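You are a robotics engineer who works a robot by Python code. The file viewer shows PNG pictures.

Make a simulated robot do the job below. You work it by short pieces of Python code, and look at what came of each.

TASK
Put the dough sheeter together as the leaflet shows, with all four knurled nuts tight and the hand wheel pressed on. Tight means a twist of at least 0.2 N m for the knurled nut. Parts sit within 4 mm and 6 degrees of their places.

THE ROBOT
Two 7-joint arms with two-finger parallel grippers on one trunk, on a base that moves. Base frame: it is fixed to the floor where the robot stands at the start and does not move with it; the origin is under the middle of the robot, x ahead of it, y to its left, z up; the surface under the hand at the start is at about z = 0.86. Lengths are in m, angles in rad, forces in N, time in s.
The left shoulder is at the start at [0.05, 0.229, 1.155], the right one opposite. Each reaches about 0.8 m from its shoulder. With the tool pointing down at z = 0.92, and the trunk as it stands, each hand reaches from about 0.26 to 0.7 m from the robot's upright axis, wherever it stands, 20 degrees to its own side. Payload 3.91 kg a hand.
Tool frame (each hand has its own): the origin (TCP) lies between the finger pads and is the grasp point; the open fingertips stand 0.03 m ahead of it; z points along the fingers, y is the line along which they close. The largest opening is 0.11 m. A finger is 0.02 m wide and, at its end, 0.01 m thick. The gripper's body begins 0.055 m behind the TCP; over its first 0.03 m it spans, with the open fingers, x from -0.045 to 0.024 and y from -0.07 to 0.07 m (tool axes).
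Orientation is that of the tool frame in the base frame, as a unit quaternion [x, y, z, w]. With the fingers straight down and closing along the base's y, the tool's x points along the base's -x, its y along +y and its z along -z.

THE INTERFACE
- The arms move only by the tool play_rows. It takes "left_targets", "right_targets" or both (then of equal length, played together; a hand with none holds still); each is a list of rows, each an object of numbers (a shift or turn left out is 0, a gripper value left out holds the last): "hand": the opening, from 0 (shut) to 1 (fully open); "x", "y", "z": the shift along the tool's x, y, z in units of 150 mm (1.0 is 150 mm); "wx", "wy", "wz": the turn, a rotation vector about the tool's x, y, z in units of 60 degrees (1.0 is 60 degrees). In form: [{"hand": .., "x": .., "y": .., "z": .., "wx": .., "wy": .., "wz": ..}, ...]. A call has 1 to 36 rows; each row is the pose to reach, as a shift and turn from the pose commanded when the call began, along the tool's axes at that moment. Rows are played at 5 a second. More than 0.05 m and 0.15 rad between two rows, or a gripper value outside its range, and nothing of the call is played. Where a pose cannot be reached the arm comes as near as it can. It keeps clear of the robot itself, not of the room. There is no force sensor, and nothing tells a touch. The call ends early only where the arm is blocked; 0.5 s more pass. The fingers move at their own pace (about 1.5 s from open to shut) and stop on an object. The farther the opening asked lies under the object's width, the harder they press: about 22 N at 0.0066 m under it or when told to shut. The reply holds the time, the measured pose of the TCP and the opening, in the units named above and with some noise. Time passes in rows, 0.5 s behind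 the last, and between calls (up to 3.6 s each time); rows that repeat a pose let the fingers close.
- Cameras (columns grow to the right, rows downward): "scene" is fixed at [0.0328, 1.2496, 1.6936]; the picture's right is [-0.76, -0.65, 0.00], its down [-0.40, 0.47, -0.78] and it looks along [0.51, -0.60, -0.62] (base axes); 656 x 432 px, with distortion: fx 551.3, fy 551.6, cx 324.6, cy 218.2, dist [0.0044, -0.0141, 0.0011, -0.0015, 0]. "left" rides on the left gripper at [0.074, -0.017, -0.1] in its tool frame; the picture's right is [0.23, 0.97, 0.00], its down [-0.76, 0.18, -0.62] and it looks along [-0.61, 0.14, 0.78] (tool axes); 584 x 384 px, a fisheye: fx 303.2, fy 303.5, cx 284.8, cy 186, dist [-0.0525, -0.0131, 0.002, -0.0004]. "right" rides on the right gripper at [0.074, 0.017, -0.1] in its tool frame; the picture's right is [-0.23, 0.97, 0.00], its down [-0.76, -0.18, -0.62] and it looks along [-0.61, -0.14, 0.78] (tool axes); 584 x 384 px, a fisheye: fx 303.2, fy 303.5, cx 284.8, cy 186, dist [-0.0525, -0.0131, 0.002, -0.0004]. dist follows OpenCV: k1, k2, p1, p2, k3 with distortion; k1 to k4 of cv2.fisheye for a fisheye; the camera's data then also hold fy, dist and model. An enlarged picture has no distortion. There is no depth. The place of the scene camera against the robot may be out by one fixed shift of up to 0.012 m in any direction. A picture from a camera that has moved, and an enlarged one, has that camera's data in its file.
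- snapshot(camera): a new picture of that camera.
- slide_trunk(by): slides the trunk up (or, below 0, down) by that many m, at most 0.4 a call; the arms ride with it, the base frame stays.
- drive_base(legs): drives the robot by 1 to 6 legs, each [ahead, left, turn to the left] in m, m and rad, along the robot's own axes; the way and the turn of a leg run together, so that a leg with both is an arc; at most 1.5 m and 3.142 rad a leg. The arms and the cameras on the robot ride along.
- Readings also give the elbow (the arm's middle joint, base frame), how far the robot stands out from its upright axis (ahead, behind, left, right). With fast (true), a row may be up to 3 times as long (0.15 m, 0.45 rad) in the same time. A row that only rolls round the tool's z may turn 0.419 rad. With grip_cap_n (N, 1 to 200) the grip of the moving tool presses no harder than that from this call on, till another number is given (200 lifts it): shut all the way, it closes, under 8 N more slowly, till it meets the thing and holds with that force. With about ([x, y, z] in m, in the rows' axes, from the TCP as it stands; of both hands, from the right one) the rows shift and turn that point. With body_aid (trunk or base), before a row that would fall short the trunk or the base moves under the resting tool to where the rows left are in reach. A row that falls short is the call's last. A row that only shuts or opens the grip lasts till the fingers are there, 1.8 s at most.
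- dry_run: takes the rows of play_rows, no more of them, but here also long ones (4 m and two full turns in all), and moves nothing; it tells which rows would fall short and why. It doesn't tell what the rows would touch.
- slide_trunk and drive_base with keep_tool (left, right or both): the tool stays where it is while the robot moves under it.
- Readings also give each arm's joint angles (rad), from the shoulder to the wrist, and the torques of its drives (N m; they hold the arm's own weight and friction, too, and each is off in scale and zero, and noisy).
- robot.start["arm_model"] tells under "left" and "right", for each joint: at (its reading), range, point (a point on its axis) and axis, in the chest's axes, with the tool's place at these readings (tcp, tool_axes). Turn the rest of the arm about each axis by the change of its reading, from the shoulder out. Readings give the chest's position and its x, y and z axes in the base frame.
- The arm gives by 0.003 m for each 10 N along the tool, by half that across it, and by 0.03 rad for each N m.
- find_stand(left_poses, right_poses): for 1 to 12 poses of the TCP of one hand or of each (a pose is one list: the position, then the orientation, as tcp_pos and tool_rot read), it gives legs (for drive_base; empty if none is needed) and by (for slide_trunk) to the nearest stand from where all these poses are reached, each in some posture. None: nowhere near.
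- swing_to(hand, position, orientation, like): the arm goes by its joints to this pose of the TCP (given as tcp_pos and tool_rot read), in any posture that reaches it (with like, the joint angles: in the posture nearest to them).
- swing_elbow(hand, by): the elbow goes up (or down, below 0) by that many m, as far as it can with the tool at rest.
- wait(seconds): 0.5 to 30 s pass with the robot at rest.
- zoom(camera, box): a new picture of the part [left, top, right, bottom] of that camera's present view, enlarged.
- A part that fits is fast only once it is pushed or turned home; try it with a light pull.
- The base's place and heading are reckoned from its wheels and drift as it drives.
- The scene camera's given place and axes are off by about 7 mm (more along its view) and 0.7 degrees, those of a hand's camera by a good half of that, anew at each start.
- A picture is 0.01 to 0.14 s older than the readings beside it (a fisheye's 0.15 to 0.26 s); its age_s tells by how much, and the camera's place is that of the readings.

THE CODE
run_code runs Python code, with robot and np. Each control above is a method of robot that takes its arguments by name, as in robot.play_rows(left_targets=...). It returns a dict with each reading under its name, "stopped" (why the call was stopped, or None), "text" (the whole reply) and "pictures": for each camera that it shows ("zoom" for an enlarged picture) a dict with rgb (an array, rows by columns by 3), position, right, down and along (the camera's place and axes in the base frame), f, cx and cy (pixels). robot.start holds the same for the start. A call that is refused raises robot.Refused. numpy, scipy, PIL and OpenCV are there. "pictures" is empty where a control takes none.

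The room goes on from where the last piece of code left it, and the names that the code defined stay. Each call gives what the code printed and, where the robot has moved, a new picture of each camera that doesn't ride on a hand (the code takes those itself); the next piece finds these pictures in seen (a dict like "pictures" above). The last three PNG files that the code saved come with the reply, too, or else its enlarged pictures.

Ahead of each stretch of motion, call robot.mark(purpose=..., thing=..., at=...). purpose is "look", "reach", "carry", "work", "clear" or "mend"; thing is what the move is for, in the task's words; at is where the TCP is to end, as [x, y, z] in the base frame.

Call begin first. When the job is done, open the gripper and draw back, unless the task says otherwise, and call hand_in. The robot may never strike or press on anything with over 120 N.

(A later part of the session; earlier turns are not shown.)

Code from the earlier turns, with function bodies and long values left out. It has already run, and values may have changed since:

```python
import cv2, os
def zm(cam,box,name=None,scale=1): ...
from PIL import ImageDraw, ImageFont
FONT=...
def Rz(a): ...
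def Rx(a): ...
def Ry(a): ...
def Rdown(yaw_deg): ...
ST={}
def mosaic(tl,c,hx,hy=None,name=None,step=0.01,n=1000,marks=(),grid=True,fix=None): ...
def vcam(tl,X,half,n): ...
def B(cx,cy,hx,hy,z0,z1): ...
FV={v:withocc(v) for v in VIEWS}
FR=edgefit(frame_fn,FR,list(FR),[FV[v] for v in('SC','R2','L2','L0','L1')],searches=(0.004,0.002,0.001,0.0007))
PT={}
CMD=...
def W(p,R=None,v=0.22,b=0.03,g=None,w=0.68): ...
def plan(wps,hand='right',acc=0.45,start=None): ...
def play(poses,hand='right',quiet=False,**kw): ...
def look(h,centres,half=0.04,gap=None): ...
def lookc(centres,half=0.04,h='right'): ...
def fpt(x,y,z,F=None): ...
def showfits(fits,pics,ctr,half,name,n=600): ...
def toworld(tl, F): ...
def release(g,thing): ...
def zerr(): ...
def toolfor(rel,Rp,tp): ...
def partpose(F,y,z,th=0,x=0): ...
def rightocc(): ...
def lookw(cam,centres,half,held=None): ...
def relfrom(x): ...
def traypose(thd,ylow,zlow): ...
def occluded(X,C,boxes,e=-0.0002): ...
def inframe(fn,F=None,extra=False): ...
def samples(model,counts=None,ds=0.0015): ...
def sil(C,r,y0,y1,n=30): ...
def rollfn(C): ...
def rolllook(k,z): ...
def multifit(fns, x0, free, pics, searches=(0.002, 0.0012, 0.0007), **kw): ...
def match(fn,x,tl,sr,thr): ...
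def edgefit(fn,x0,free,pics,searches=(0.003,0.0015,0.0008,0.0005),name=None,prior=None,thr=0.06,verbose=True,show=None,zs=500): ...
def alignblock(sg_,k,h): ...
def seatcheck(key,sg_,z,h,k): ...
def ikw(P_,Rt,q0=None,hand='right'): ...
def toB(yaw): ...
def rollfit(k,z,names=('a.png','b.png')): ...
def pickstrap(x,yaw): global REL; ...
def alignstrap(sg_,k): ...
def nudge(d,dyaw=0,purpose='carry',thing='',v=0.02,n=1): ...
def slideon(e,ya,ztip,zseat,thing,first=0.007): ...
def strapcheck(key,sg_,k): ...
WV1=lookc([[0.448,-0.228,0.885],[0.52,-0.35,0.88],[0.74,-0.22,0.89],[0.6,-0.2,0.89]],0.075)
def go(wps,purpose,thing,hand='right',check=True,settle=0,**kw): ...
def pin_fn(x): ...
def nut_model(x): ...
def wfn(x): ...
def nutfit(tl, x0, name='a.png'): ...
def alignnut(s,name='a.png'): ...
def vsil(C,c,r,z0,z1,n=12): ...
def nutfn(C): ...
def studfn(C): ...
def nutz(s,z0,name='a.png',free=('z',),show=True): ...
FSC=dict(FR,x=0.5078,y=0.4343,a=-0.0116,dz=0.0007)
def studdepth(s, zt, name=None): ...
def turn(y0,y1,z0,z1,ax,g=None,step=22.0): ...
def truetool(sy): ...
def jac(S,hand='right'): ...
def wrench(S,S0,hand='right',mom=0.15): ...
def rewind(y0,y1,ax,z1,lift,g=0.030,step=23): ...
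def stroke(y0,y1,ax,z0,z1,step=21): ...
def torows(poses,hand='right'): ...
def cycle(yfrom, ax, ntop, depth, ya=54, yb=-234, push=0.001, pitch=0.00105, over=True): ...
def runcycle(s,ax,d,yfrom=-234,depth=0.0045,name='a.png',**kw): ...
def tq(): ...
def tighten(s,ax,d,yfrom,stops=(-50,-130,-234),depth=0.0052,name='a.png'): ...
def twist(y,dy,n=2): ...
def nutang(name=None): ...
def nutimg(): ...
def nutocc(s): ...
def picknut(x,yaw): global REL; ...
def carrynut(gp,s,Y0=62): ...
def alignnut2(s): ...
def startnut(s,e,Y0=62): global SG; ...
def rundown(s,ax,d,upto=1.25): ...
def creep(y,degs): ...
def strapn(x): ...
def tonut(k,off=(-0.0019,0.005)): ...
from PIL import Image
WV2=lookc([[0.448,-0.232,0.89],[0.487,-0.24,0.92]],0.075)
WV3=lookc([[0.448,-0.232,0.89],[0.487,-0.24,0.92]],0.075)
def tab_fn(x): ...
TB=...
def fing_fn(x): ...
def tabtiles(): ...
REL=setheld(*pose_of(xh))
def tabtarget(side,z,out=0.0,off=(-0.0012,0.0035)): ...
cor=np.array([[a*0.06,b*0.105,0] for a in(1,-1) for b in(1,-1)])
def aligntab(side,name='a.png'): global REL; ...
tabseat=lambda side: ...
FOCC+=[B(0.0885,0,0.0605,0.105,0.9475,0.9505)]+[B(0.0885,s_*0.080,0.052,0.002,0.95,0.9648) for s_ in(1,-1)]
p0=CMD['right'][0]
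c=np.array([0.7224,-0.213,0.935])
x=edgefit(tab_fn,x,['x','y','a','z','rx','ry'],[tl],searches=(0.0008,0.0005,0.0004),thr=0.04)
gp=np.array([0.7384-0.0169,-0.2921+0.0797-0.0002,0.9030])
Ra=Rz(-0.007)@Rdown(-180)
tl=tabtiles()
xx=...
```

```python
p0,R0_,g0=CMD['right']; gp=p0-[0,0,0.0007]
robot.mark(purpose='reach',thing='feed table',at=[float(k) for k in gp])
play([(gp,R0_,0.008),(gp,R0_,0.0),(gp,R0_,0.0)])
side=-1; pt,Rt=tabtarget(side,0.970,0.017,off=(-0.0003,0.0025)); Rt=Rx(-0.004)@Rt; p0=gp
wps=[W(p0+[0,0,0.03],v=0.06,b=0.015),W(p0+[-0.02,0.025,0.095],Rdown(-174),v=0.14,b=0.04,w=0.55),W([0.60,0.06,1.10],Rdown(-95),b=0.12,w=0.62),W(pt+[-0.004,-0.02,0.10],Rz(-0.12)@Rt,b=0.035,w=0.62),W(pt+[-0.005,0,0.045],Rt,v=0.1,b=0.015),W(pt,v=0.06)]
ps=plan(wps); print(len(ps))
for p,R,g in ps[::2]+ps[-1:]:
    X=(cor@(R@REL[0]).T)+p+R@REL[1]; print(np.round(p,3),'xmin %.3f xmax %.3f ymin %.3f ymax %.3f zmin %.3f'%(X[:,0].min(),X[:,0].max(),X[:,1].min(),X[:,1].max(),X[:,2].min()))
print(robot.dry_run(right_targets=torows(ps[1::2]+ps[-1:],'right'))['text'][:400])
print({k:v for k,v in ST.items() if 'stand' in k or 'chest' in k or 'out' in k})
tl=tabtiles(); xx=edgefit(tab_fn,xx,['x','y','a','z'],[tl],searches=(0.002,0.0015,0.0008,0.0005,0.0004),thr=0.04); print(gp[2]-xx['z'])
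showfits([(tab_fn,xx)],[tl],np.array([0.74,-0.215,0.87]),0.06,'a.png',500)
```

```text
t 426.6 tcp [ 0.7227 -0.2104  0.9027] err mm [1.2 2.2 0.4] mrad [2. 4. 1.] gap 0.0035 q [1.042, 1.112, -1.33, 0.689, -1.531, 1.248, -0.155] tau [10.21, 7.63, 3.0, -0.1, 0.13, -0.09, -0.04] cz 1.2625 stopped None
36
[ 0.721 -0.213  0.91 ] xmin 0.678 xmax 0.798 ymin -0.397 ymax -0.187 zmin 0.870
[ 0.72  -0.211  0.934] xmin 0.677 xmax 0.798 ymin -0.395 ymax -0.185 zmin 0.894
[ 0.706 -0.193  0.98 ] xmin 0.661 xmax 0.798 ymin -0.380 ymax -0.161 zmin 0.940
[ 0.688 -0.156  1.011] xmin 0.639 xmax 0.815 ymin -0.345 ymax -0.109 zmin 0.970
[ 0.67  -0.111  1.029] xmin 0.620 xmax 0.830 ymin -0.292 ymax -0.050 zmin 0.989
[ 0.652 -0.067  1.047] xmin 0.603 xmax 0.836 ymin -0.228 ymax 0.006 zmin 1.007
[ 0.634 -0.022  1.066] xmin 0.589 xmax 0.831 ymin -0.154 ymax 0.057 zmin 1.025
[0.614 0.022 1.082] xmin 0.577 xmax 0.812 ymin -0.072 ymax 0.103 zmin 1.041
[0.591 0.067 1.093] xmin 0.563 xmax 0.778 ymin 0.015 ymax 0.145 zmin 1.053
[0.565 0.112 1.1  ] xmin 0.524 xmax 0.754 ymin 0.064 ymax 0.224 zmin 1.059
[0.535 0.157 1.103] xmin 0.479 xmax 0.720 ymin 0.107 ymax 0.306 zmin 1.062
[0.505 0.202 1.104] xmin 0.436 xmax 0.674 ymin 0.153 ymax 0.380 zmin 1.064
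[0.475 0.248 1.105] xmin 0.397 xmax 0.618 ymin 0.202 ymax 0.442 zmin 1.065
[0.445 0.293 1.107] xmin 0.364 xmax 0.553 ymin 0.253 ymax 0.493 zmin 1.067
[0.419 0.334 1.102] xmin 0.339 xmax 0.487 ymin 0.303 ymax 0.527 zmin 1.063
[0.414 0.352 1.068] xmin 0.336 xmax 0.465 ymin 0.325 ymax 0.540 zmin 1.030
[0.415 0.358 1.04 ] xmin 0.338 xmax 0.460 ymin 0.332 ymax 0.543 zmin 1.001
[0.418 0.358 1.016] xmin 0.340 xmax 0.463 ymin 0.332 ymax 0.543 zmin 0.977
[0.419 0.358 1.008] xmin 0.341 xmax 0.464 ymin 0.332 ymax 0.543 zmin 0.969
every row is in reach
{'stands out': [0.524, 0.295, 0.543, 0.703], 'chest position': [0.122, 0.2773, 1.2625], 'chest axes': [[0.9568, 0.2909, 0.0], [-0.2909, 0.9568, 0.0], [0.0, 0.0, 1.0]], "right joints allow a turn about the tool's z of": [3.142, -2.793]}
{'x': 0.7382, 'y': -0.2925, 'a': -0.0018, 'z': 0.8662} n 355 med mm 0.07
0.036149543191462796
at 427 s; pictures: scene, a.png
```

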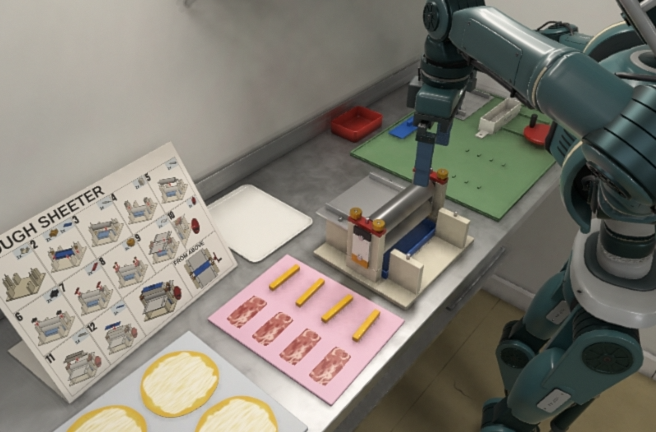

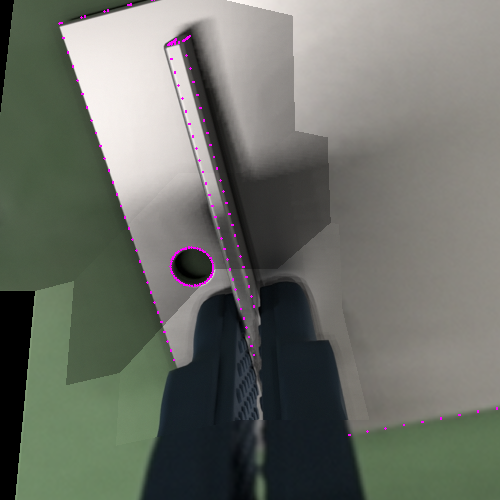

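```python
go(wps,'carry','feed table',settle=1,check=False)
hw,h2,vs,tocc=aligntab(side)
```

```text
t 434.2 tcp [0.4189 0.3595 1.0059] err mm [ 0.1  1.6 -2. ] mrad [-5.1 -2.7  2.3] gap 0.0035 q [1.332, 0.318, -1.576, 2.061, -1.791, 1.602, -1.087] tau [12.14, 0.29, 6.16, 2.01, 0.2, -0.39, -0.09] cz 1.2633 stopped None
t 434.7 tcp [0.4189 0.3592 1.0061] err mm [ 0.1  1.3 -1.8] mrad [-1.2 -2.7  0.2] gap 0.0035 q [1.332, 0.321, -1.576, 2.065, -1.792, 1.6, -1.086] tau [11.75, 0.09, 6.19, 2.09, 0.14, -0.43, -0.06] cz 1.2633 stopped None
{'x': 0.4027, 'y': 0.4369, 'a': 3.127, 'z': 0.969, 'rx': 0.0004, 'ry': -0.0022} n 285 med mm 0.11
in hand [0.0169 0.0786 0.0394]
{'x': 0.5092, 'y': 0.4361, 'a': -0.0085, 'dz': -0.0005, 'rx': -0.0001, 'ry': -0.0} n 117 med mm 0.07
hand holes in frame mm [[-18.6, -0.1, 22.2], [-17.5, -0.1, 22.3]] ry -0.0022
{'x': 0.5082, 'y': 0.4339, 'a': -0.0099, 'dz': 0.0002, 'rx': -0.0004, 'ry': -0.0} n 607 med mm 0.24
{'x': 0.5095, 'y': 0.4358, 'a': -0.0098, 'dz': -0.0006, 'rx': -0.0022, 'ry': 0.0006} n 400 med mm 0.11
{'x': 0.4017, 'y': 0.4359, 'a': 3.1228, 'z': 0.9708, 'rx': -0.0064, 'ry': 0.0278} n 958 med mm 0.20
joint holes in frame mm [[-18.6, 0.8, 24.2], [-17.4, 0.8, 23.0]] ry 0.0278
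at 435 s; pictures: scene, a.png
```

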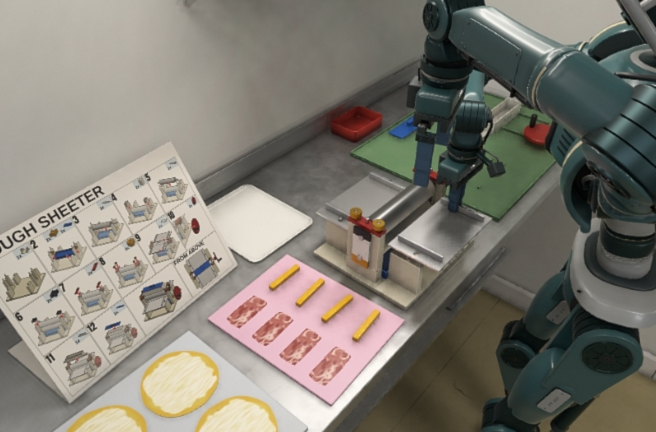

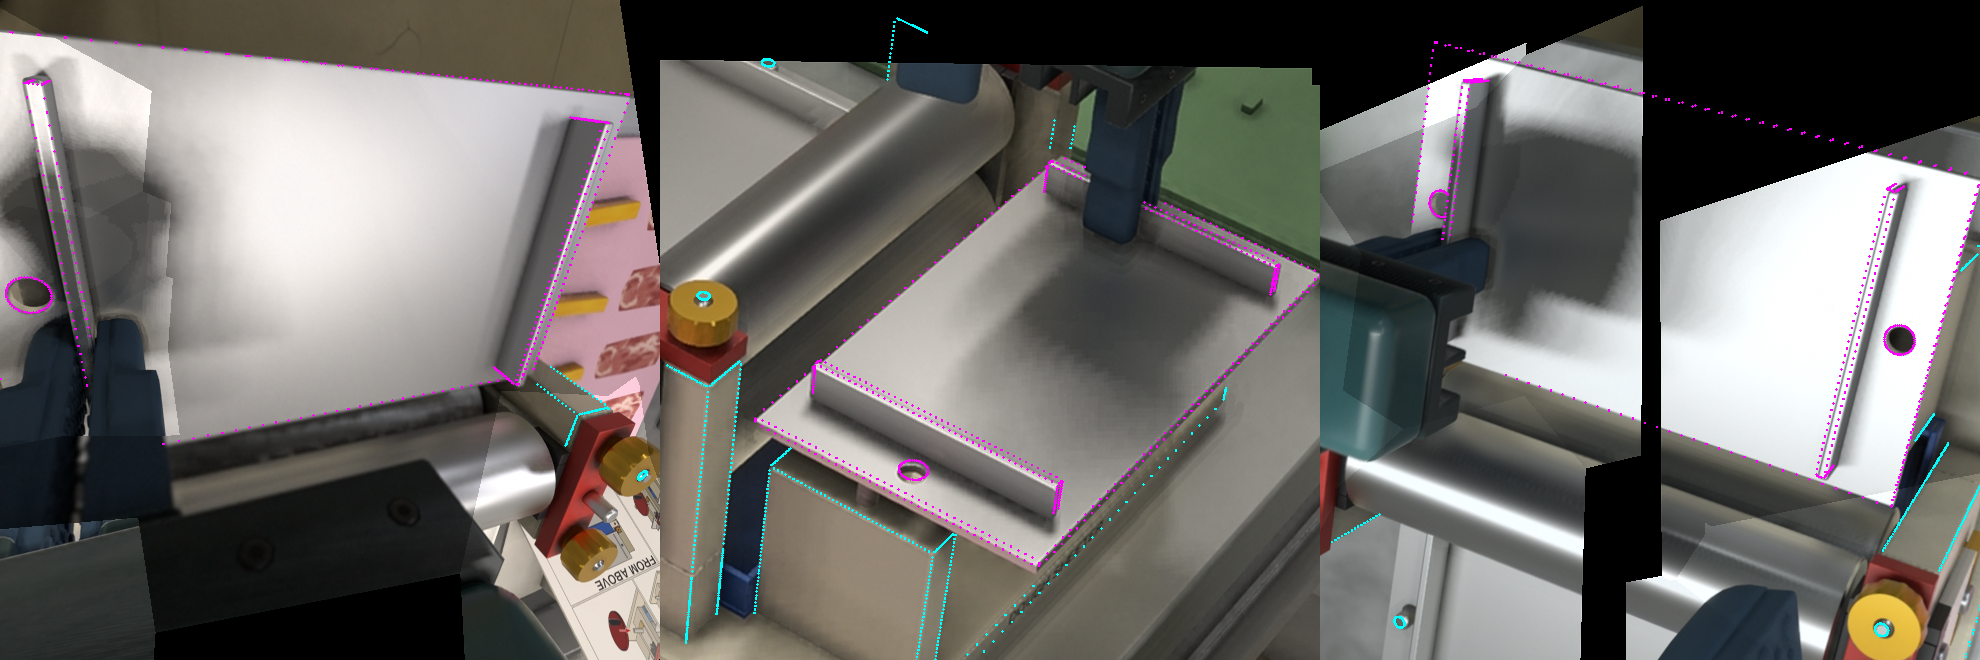

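```python
p0,R0_,_=CMD['right']; d=Rz(FR['a'])@np.array([0.0186,-0.0003,0]); zs=p0[2]-0.0224
top=p0+d; Rn=Rz(0.006)@R0_
go([W([top[0],top[1],zs+0.0162],Rn,v=0.04)],'carry','feed table')
hw,h2,vs,tocc=aligntab(side,'b.png')
cl=fpt(-0.0885,0.0924,0.963); cr=fpt(-0.0885,-0.0924,0.963)
def pins_fn(x): return dict(boxes=[],circles=[((-0.0885,s_*0.0924,0.9603),0.0026,2) for s_ in(1,-1)]),Rz(FR['a']),np.array([FR['x'],FR['y'],0])
ims=[]
for tl_,c_ in((vs[0],cr),(vs[2],cr),(vs[2],cl),(vs[1],cl)):
    showfits([(tab_fn,hw),(pins_fn,{})],[tl_],c_,0.016,'a.png',420); ims.append(np.array(Image.open('a.png')))
Image.fromarray(np.hstack(ims)).save('a.png'); os.remove('b.png')
```

```text
t 435.8 tcp [0.4368 0.3573 1.0018] err mm [-0.6 -0.1  0.1] mrad [-3.  -0.7  2.3] gap 0.0035 q [1.33, 0.349, -1.576, 2.021, -1.792, 1.583, -1.162] tau [13.13, -0.58, 6.24, 2.22, 0.12, -0.37, -0.05] cz 1.2633 stopped None
{'x': 0.4206, 'y': 0.4362, 'a': 3.1351, 'z': 0.9628, 'rx': -0.0006, 'ry': 0.0001} n 295 med mm 0.11
in hand [0.0172 0.0785 0.0393]
{'x': 0.5084, 'y': 0.437, 'a': -0.009, 'dz': -0.0002, 'rx': -0.0004, 'ry': -0.0002} n 157 med mm 0.12
hand holes in frame mm [[0.9, -1.5, 15.8], [0.4, -1.5, 15.8]] ry 0.0003
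{'x': 0.5081, 'y': 0.434, 'a': -0.0101, 'dz': 0.0004, 'rx': -0.0005, 'ry': 0.0} n 619 med mm 0.23
{'x': 0.5096, 'y': 0.4357, 'a': -0.0092, 'dz': -0.0005, 'rx': -0.0025, 'ry': 0.0005} n 389 med mm 0.13
{'x': 0.4206, 'y': 0.434, 'a': 3.1271, 'z': 0.964, 'rx': -0.0182, 'ry': 0.0312} n 1060 med mm 0.19
joint holes in frame mm [[0.7, -0.8, 18.6], [1.2, -0.9, 15.1]] ry 0.0312
at 436 s; pictures: scene, a.png
```

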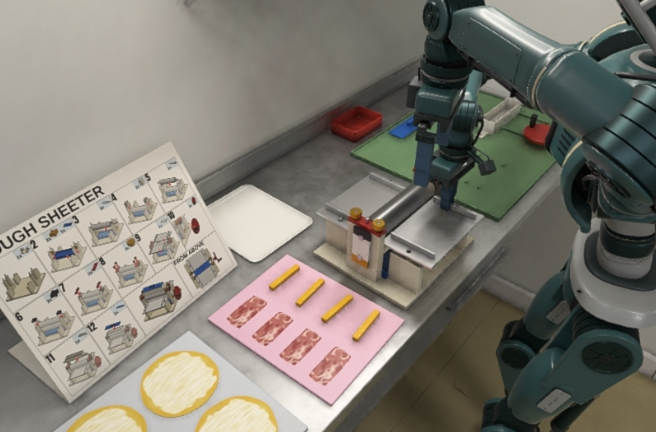

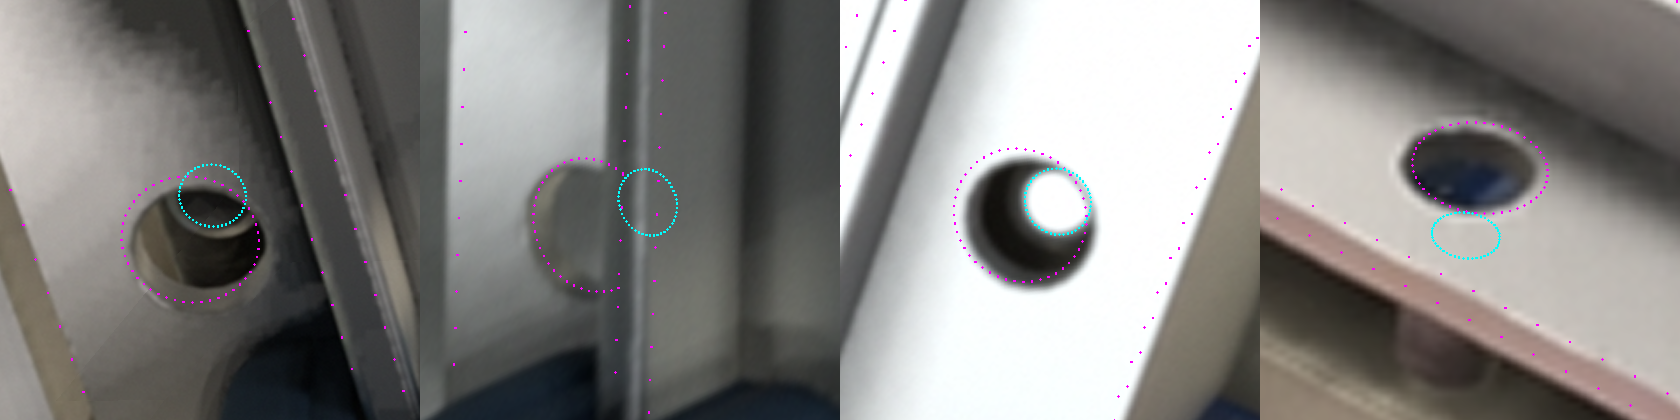

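```python
p0,R0_,_=CMD['right']; top=p0+[-0.001,0.0011,0]; zs=p0[2]-0.0160
go([W(top+[0,0,-0.0012],v=0.012,b=0.0005),W([top[0],top[1],zs+0.0045],v=0.025)],'carry','feed table')
print('zerr',zerr())
sg2=toworld(look('scene',[fpt(-0.0885,0.0924,0.957)],0.08),FSC); tl=lookc([fpt(-0.0885,-0.0924,0.957)],0.03)
showfits([[],[]],[sg2,tl],fpt(-0.0885,0.0924,0.957),0.03,'a.png',500); a=np.array(Image.open('a.png'))[:,:500]
showfits([[]],[tl],fpt(-0.0885,-0.0924,0.957),0.025,'a.png',500); Image.fromarray(np.hstack([a,np.array(Image.open('a.png'))])).save('a.png')
```

```text
t 436.8 tcp [0.4373 0.3582 0.9892] err mm [ 0.9 -0.3 -1. ] mrad [-3.  -0.7  2.3] gap 0.0035 q [1.311, 0.342, -1.597, 2.009, -1.82, 1.566, -1.164] tau [13.14, -1.0, 6.69, 1.84, 0.23, -0.61, -0.16] cz 1.2633 stopped None
zerr -0.0010081452368045918
at 437 s; pictures: scene, a.png
```

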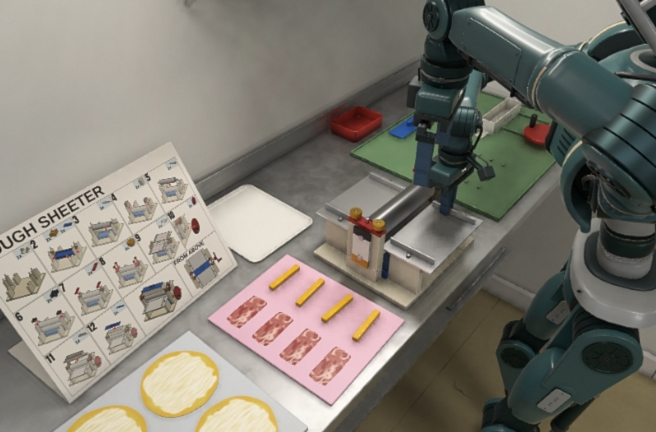

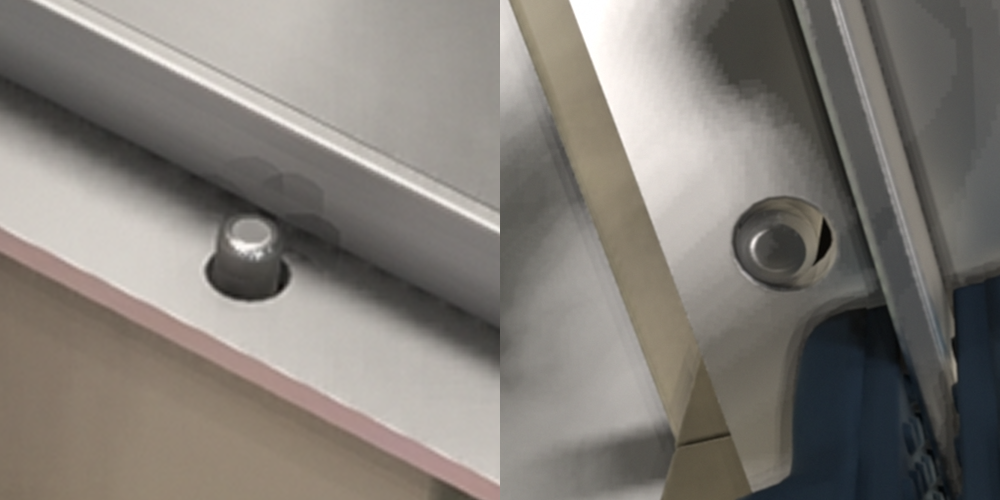

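```python
p0,R0_,_=CMD['right']
go([W(p0+[0,-0.0004,-0.0050],Rx(0.010)@R0_,v=0.02)],'carry','feed table')
release(0.020,'feed table')
sg2=toworld(look('scene',[fpt(-0.0885,0.0,0.957)],0.15),FSC)
showfits([(tab_fn,tabseat(-1))],[sg2],fpt(-0.0885,0.02,0.957),0.115,'a.png',900)
```

```text
t 437.6 tcp [0.4356 0.3593 0.9851] err mm [-0.8  1.2 -0.1] mrad [-1.1 -6.8  2.1] gap 0.0035 q [1.302, 0.349, -1.604, 2.018, -1.843, 1.552, -1.162] tau [12.21, -1.04, 5.74, 1.77, 0.13, -0.75, -0.03] cz 1.2625 stopped None
t 438.4 tcp [0.4356 0.3597 0.9846] err mm [-0.8  1.6 -0.6] mrad [-1.1 -6.8  2.1] gap 0.0197 q [1.302, 0.347, -1.606, 2.014, -1.843, 1.55, -1.162] tau [11.16, 0.54, 5.23, 1.87, 0.2, -0.18, -0.12] cz 1.2624 stopped None
at 438 s; pictures: scene, a.png
```

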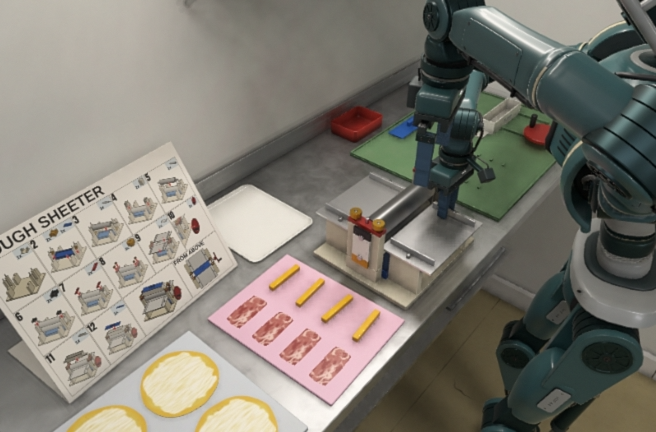

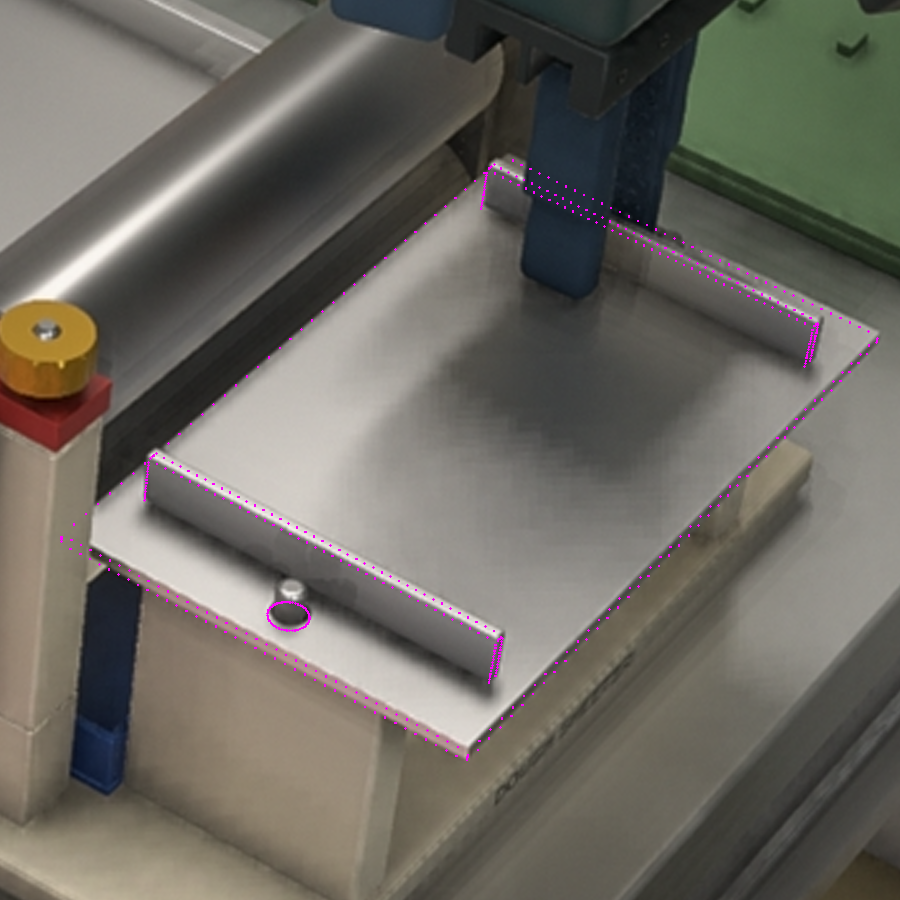

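```python
FOCC+=[B(-0.0885,0,0.0605,0.105,0.9475,0.9505)]+[B(-0.0885,s_*0.080,0.052,0.002,0.95,0.9648) for s_ in(1,-1)]
cw=np.array([0.452,-0.232,0.895])
sw=toworld(look('scene',[cw],0.14),FSC); lw=look('left',[cw],0.15)
print(type(WV1),len(WV1),[ (k,len(v)) for k,v in FV.items()])
def panel(views,c,half,name,n=500,cols=4):
    ims=[]
    for v in views:
        ims.append(vcam(v,c,half,n)['rgb'])
    while len(ims)%cols: ims.append(np.zeros((n,n,3),np.uint8))
    Image.fromarray(np.vstack([np.hstack(ims[i:i+cols]) for i in range(0,len(ims),cols)])).save(name)
panel([sw,WV1,WV2,WV3]+[FV[k] for k in('R0','R1','R2','L0')],cw,0.08,'a.png')
zm('scene',[168,205,200,235],'b.png'); zm('scene',[198,246,222,270],'c.png')
```

```text
<class 'list'> 4 [('SC', 24), ('R0', 32), ('R1', 28), ('L0', 32), ('L1', 12), ('R2', 24), ('L2', 15), ('SC2', 4)]
at 438 s; pictures: a.png, b.png, c.png
```

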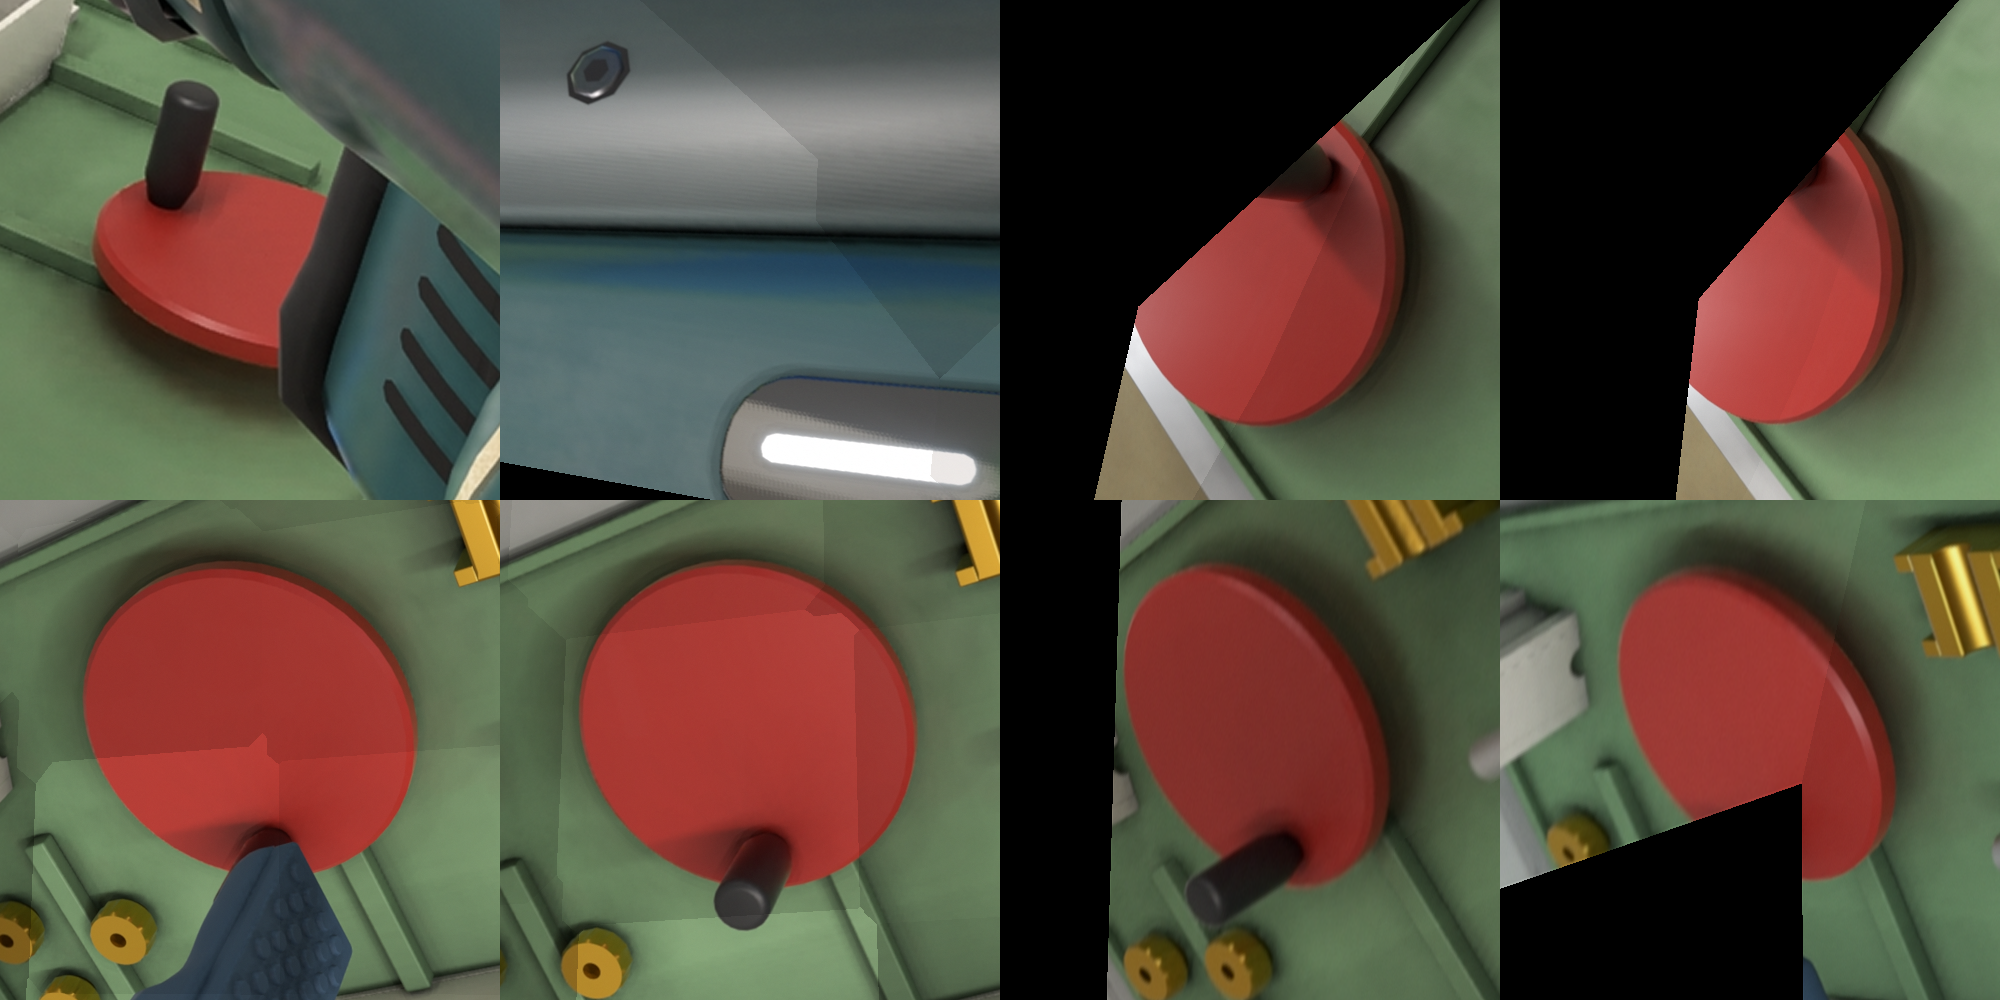

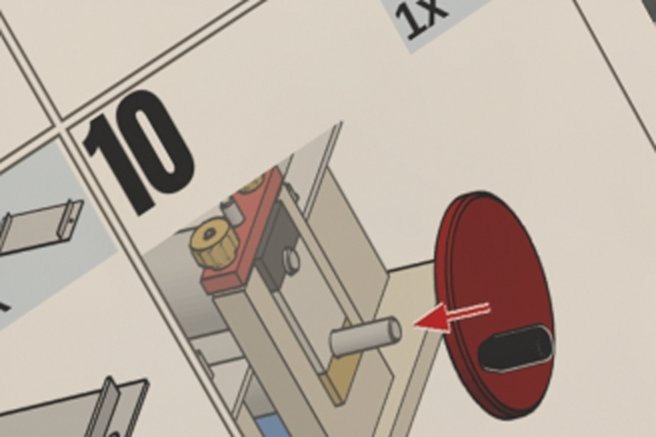

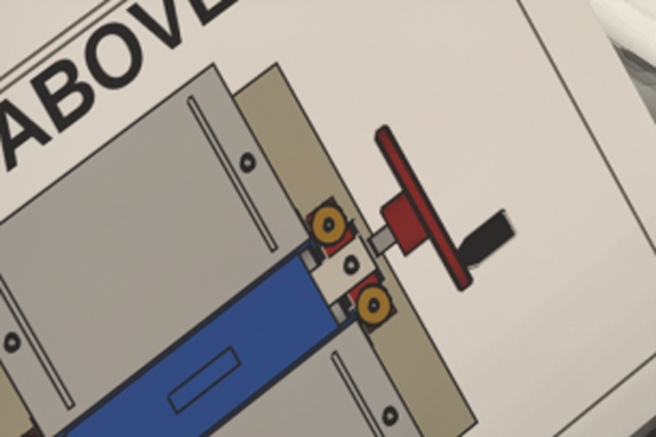

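```python
p=zm('scene',[176,238,226,288]); rgb=p['rgb']; print(rgb.shape,p['f'])
Image.fromarray(rgb).resize((rgb.shape[1]*2,rgb.shape[0]*2),Image.BICUBIC).save('a.png'); LP=p
```

```text
(437, 656, 3) 4828.0
at 438 s; pictures: a.png
```

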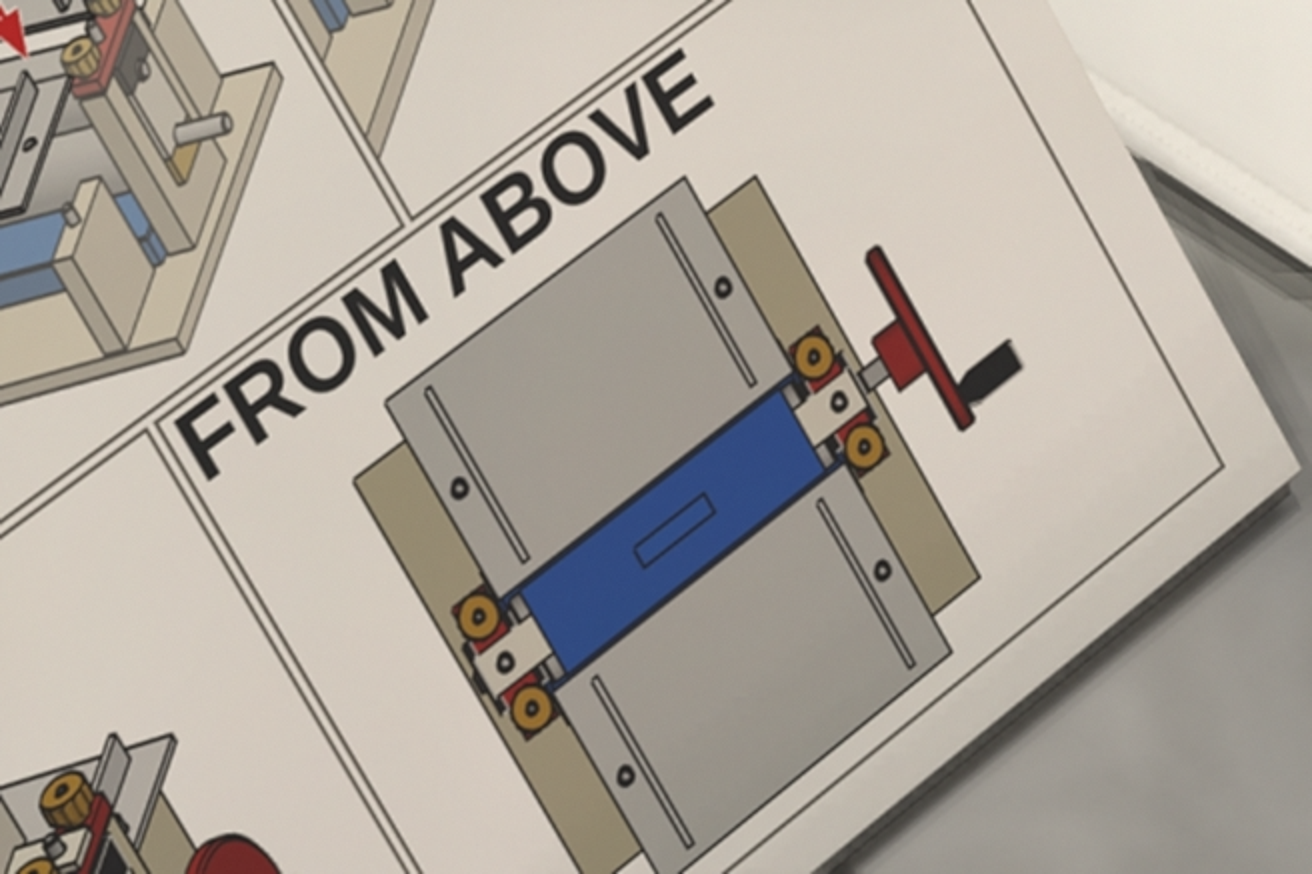

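```python
src=np.array([[723,287],[459,488],[882,570],[626,776],[813,356],[863,446],[478,616],[531,708],[839,401],[505,662],[757,176],[980,577],[354,481]],float)
dst=np.array([[88.5,-92.4],[88.5,92.4],[-88.5,-92.4],[-88.5,92.4],[28.1,-118.5],[-28.1,-118.5],[28.1,118.5],[-28.1,118.5],[0,-118.5],[0,118.5],[125.2,-140.3],[-125.2,-140.3],[125.2,140.3]])
Hm,_=cv2.findHomography(src,dst); print(np.round(cv2.perspectiveTransform(src[None],Hm)[0]-dst,1))
big=np.array(Image.fromarray(rgb).resize((1312,874),Image.BICUBIC)); sc=8
A=np.array([[0,-sc,-100*sc],[-sc,0,65*sc],[0,0,1.]]); out=cv2.warpPerspective(big,A@Hm,(130*sc,130*sc),flags=cv2.INTER_CUBIC)
im=Image.fromarray(out); d=ImageDraw.Draw(im,'RGBA')
for yy in range(100,231,10): d.line([((yy-100)*sc,0),((yy-100)*sc,1040)],fill=(0,255,255,90)); d.text(((yy-100)*sc+2,2),str(yy),fill=(255,0,255),font=FONT)
for xx_ in range(-60,61,10): d.line([(0,(65-xx_)*sc),(1040,(65-xx_)*sc)],fill=(0,255,255,90)); d.text((2,(65-xx_)*sc),str(xx_),fill=(255,0,255),font=FONT)
im.save('a.png')
```

```text
[[-0.3  0.1]
 [ 0.   0.2]
 [ 0.3  0. ]
 [-0.3 -0.5]
 [ 0.2  0.3]
 [ 0.4  0.5]
 [ 0.2  0.1]
 [ 0.1  0.2]
 [ 0.  -0.1]
 [ 0.  -0.1]
 [-0.2 -0.5]
 [-0.4 -0.1]
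 [-0.1 -0. ]]
at 438 s; pictures: a.png
```

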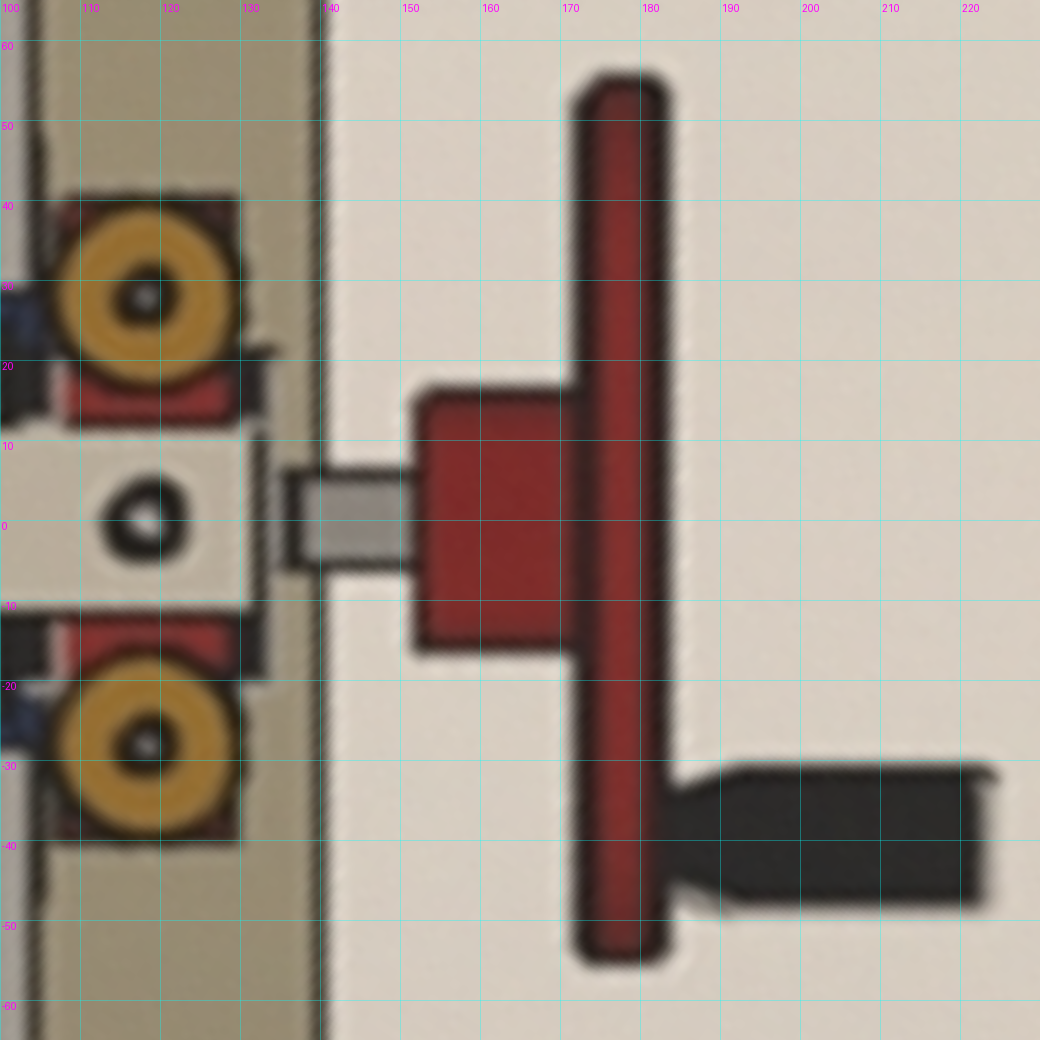

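```python
def arc(c,r,z,a0,a1,n):
    t=np.linspace(a0,a1,n+1); P_=np.c_[c[0]+r*np.cos(t),c[1]+r*np.sin(t),z+0*t]; return [(P_[i],P_[i+1],1) for i in range(n)]
def wpose(x):
    R0=x.get('R0',np.eye(3)); return Rx(x.get('rx',0))@Ry(x.get('ry',0))@Rz(x.get('rz',0))@R0@Rz(x['a']),np.array([x['x'],x['y'],x['z']])
def wheelfn(C,extra=None):
    def f(x):
        R,t=wpose(x); c=R.T@(C-t); L=[]; r=x['r']; ch=x['ch']; zt=x['zt']; zb=x['zb']
        ph=np.arctan2(c[1],c[0]); D=np.hypot(c[0],c[1]); top=c[2]>zt
        g=1.35
        # rim: the outline on the side away from the camera, and the lower outline on the side toward it
        el=np.arctan2(abs(c[2]-(zt+zb)/2),D); steep=el>np.pi/4
        zf,zn,s_=(zt,zb,1) if top else (zb,zt,-1)
        L+=arc((0,0),r if steep else r-ch,zf-s_*ch if steep else zf,ph+np.pi-g,ph+np.pi+g,60)
        L+=arc((0,0),r,zn+s_*ch,ph-g,ph+g,60) if x['near'] else []
        k=np.array([x['ko'],0]); dk=c[:2]-k; pk=np.arctan2(dk[1],dk[0]); b=np.arccos(min(1,x['kr']/np.linalg.norm(dk)))
        if x['handle']:
            for s in(1,-1):
                q=k+x['kr']*np.array([np.cos(pk+s*b),np.sin(pk+s*b)]); L.append(((*q,zt+0.010),(*q,x['kz']-0.003),18))
            L+=arc(k,x['kr']-0.0006,x['kz']-0.0006,pk+np.pi-1.2,pk+np.pi+1.2,20) if top else []
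        oc=[B(x['ko'],0,.0065,.0065,zt+0.002,x['kz']-.003)]+[((-r*cs,-r*sn,zb+.002),(r*cs,r*sn,zt-.0025)) for cs,sn in [(0.96*np.cos(t_),0.96*np.sin(t_)) for t_ in np.linspace(.1,1.47,9)]]
        if extra: oc+=extra(R,t)
        return dict(boxes=[],circles=[((0,0,-0.0),1e-4,2)],lines=L,occ=oc),R,t
    return f
WH=dict(x=0.448,y=-0.232,z=0.865,a=-0.2,r=0.055,ch=0.002,zt=0.030,zb=0.020,ko=0.040,kr=0.0085,kz=0.070,near=True,handle=True)
vs_=[FV['R0'],FV['R1'],FV['R2'],FV['L0'],sw]; fs=[wheelfn(v[0]['position']) for v in vs_]
xw=edgefit(fs,WH,['x','y','a','z'],vs_,searches=(0.005,0.003,0.002,0.001),thr=0.04)
xw=edgefit(fs,xw,['x','y','a','z','r','ko','kr','kz','rx','ry'] if xw.update(rx=0,ry=0) is None else 0,vs_,searches=(0.002,0.001,0.0007),thr=0.04)
showfits([[(f,xw)] for f in fs[1:]],vs_[1:],cw+[0,0,0.005],0.07,'a.png',500)
```

```text
{'x': 0.4461, 'y': -0.2319, 'a': -0.1718, 'z': 0.866} n 515 med mm 0.29
{'x': 0.4464, 'y': -0.233, 'a': -0.1609, 'z': 0.8647, 'r': 0.0553, 'ko': 0.0397, 'kr': 0.0084, 'kz': 0.0719, 'rx': -0.0117, 'ry': -0.0009} n 594 med mm 0.13
at 438 s; pictures: a.png
```

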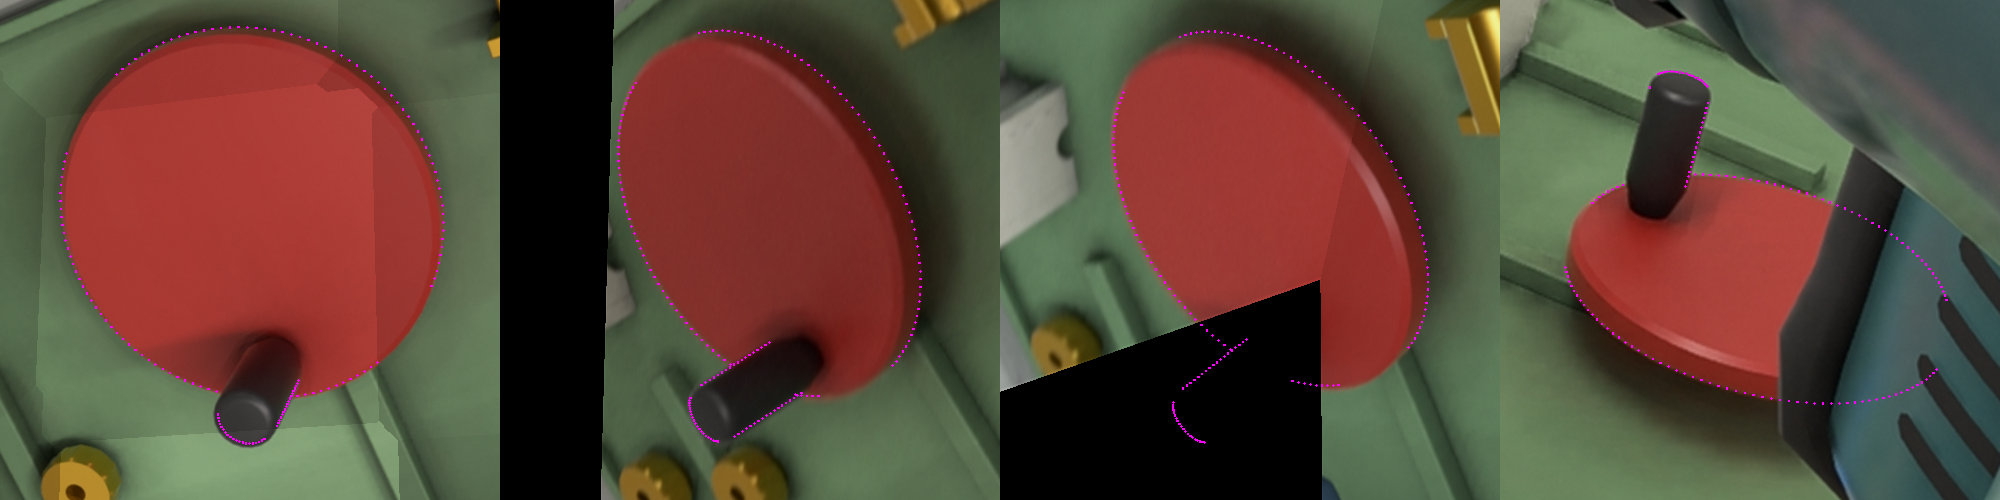

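```python
PT['wheel2']=dict(xw); WH.update(r=0.0552,ko=0.0398,kr=0.0085,kz=0.0712)
cs=fpt(0,-0.16,0.926)
tl=lookc([cs],0.05); lg=look('left',[cs],0.08)
def shaftfn(C):
    def f(x):
        R=Rz(FR['a'])@Rx(np.pi/2); t=fpt(x['sx'],0,x['sz']); c=R.T@(C-t)
        return dict(boxes=[],circles=[((0,0,x['end']),x['rs']-0.001,2)],lines=vsil(c,(0,0),x['rs'],0.137,x['end']-0.002)),R,t
    return f
SH=dict(sx=0,sz=0.9262,end=0.173,rs=0.006)
showfits([[(shaftfn(tl[0]['position']),SH)],[(shaftfn(lg[0]['position']),SH)]],[tl,lg],cs,0.04,'a.png',600)
sg=toworld(look('scene',[[0.5,0.15,0.87]],0.25),FSC)
mosaic(sg,[0.5,0.12,0.871],0.2,0.2,'b.png',step=0.02)
mosaic(FV['R2'],[0.5,0.12,0.871],0.2,0.2,'c.png',step=0.02)
```

```text
at 438 s; pictures: a.png, b.png, c.png
```

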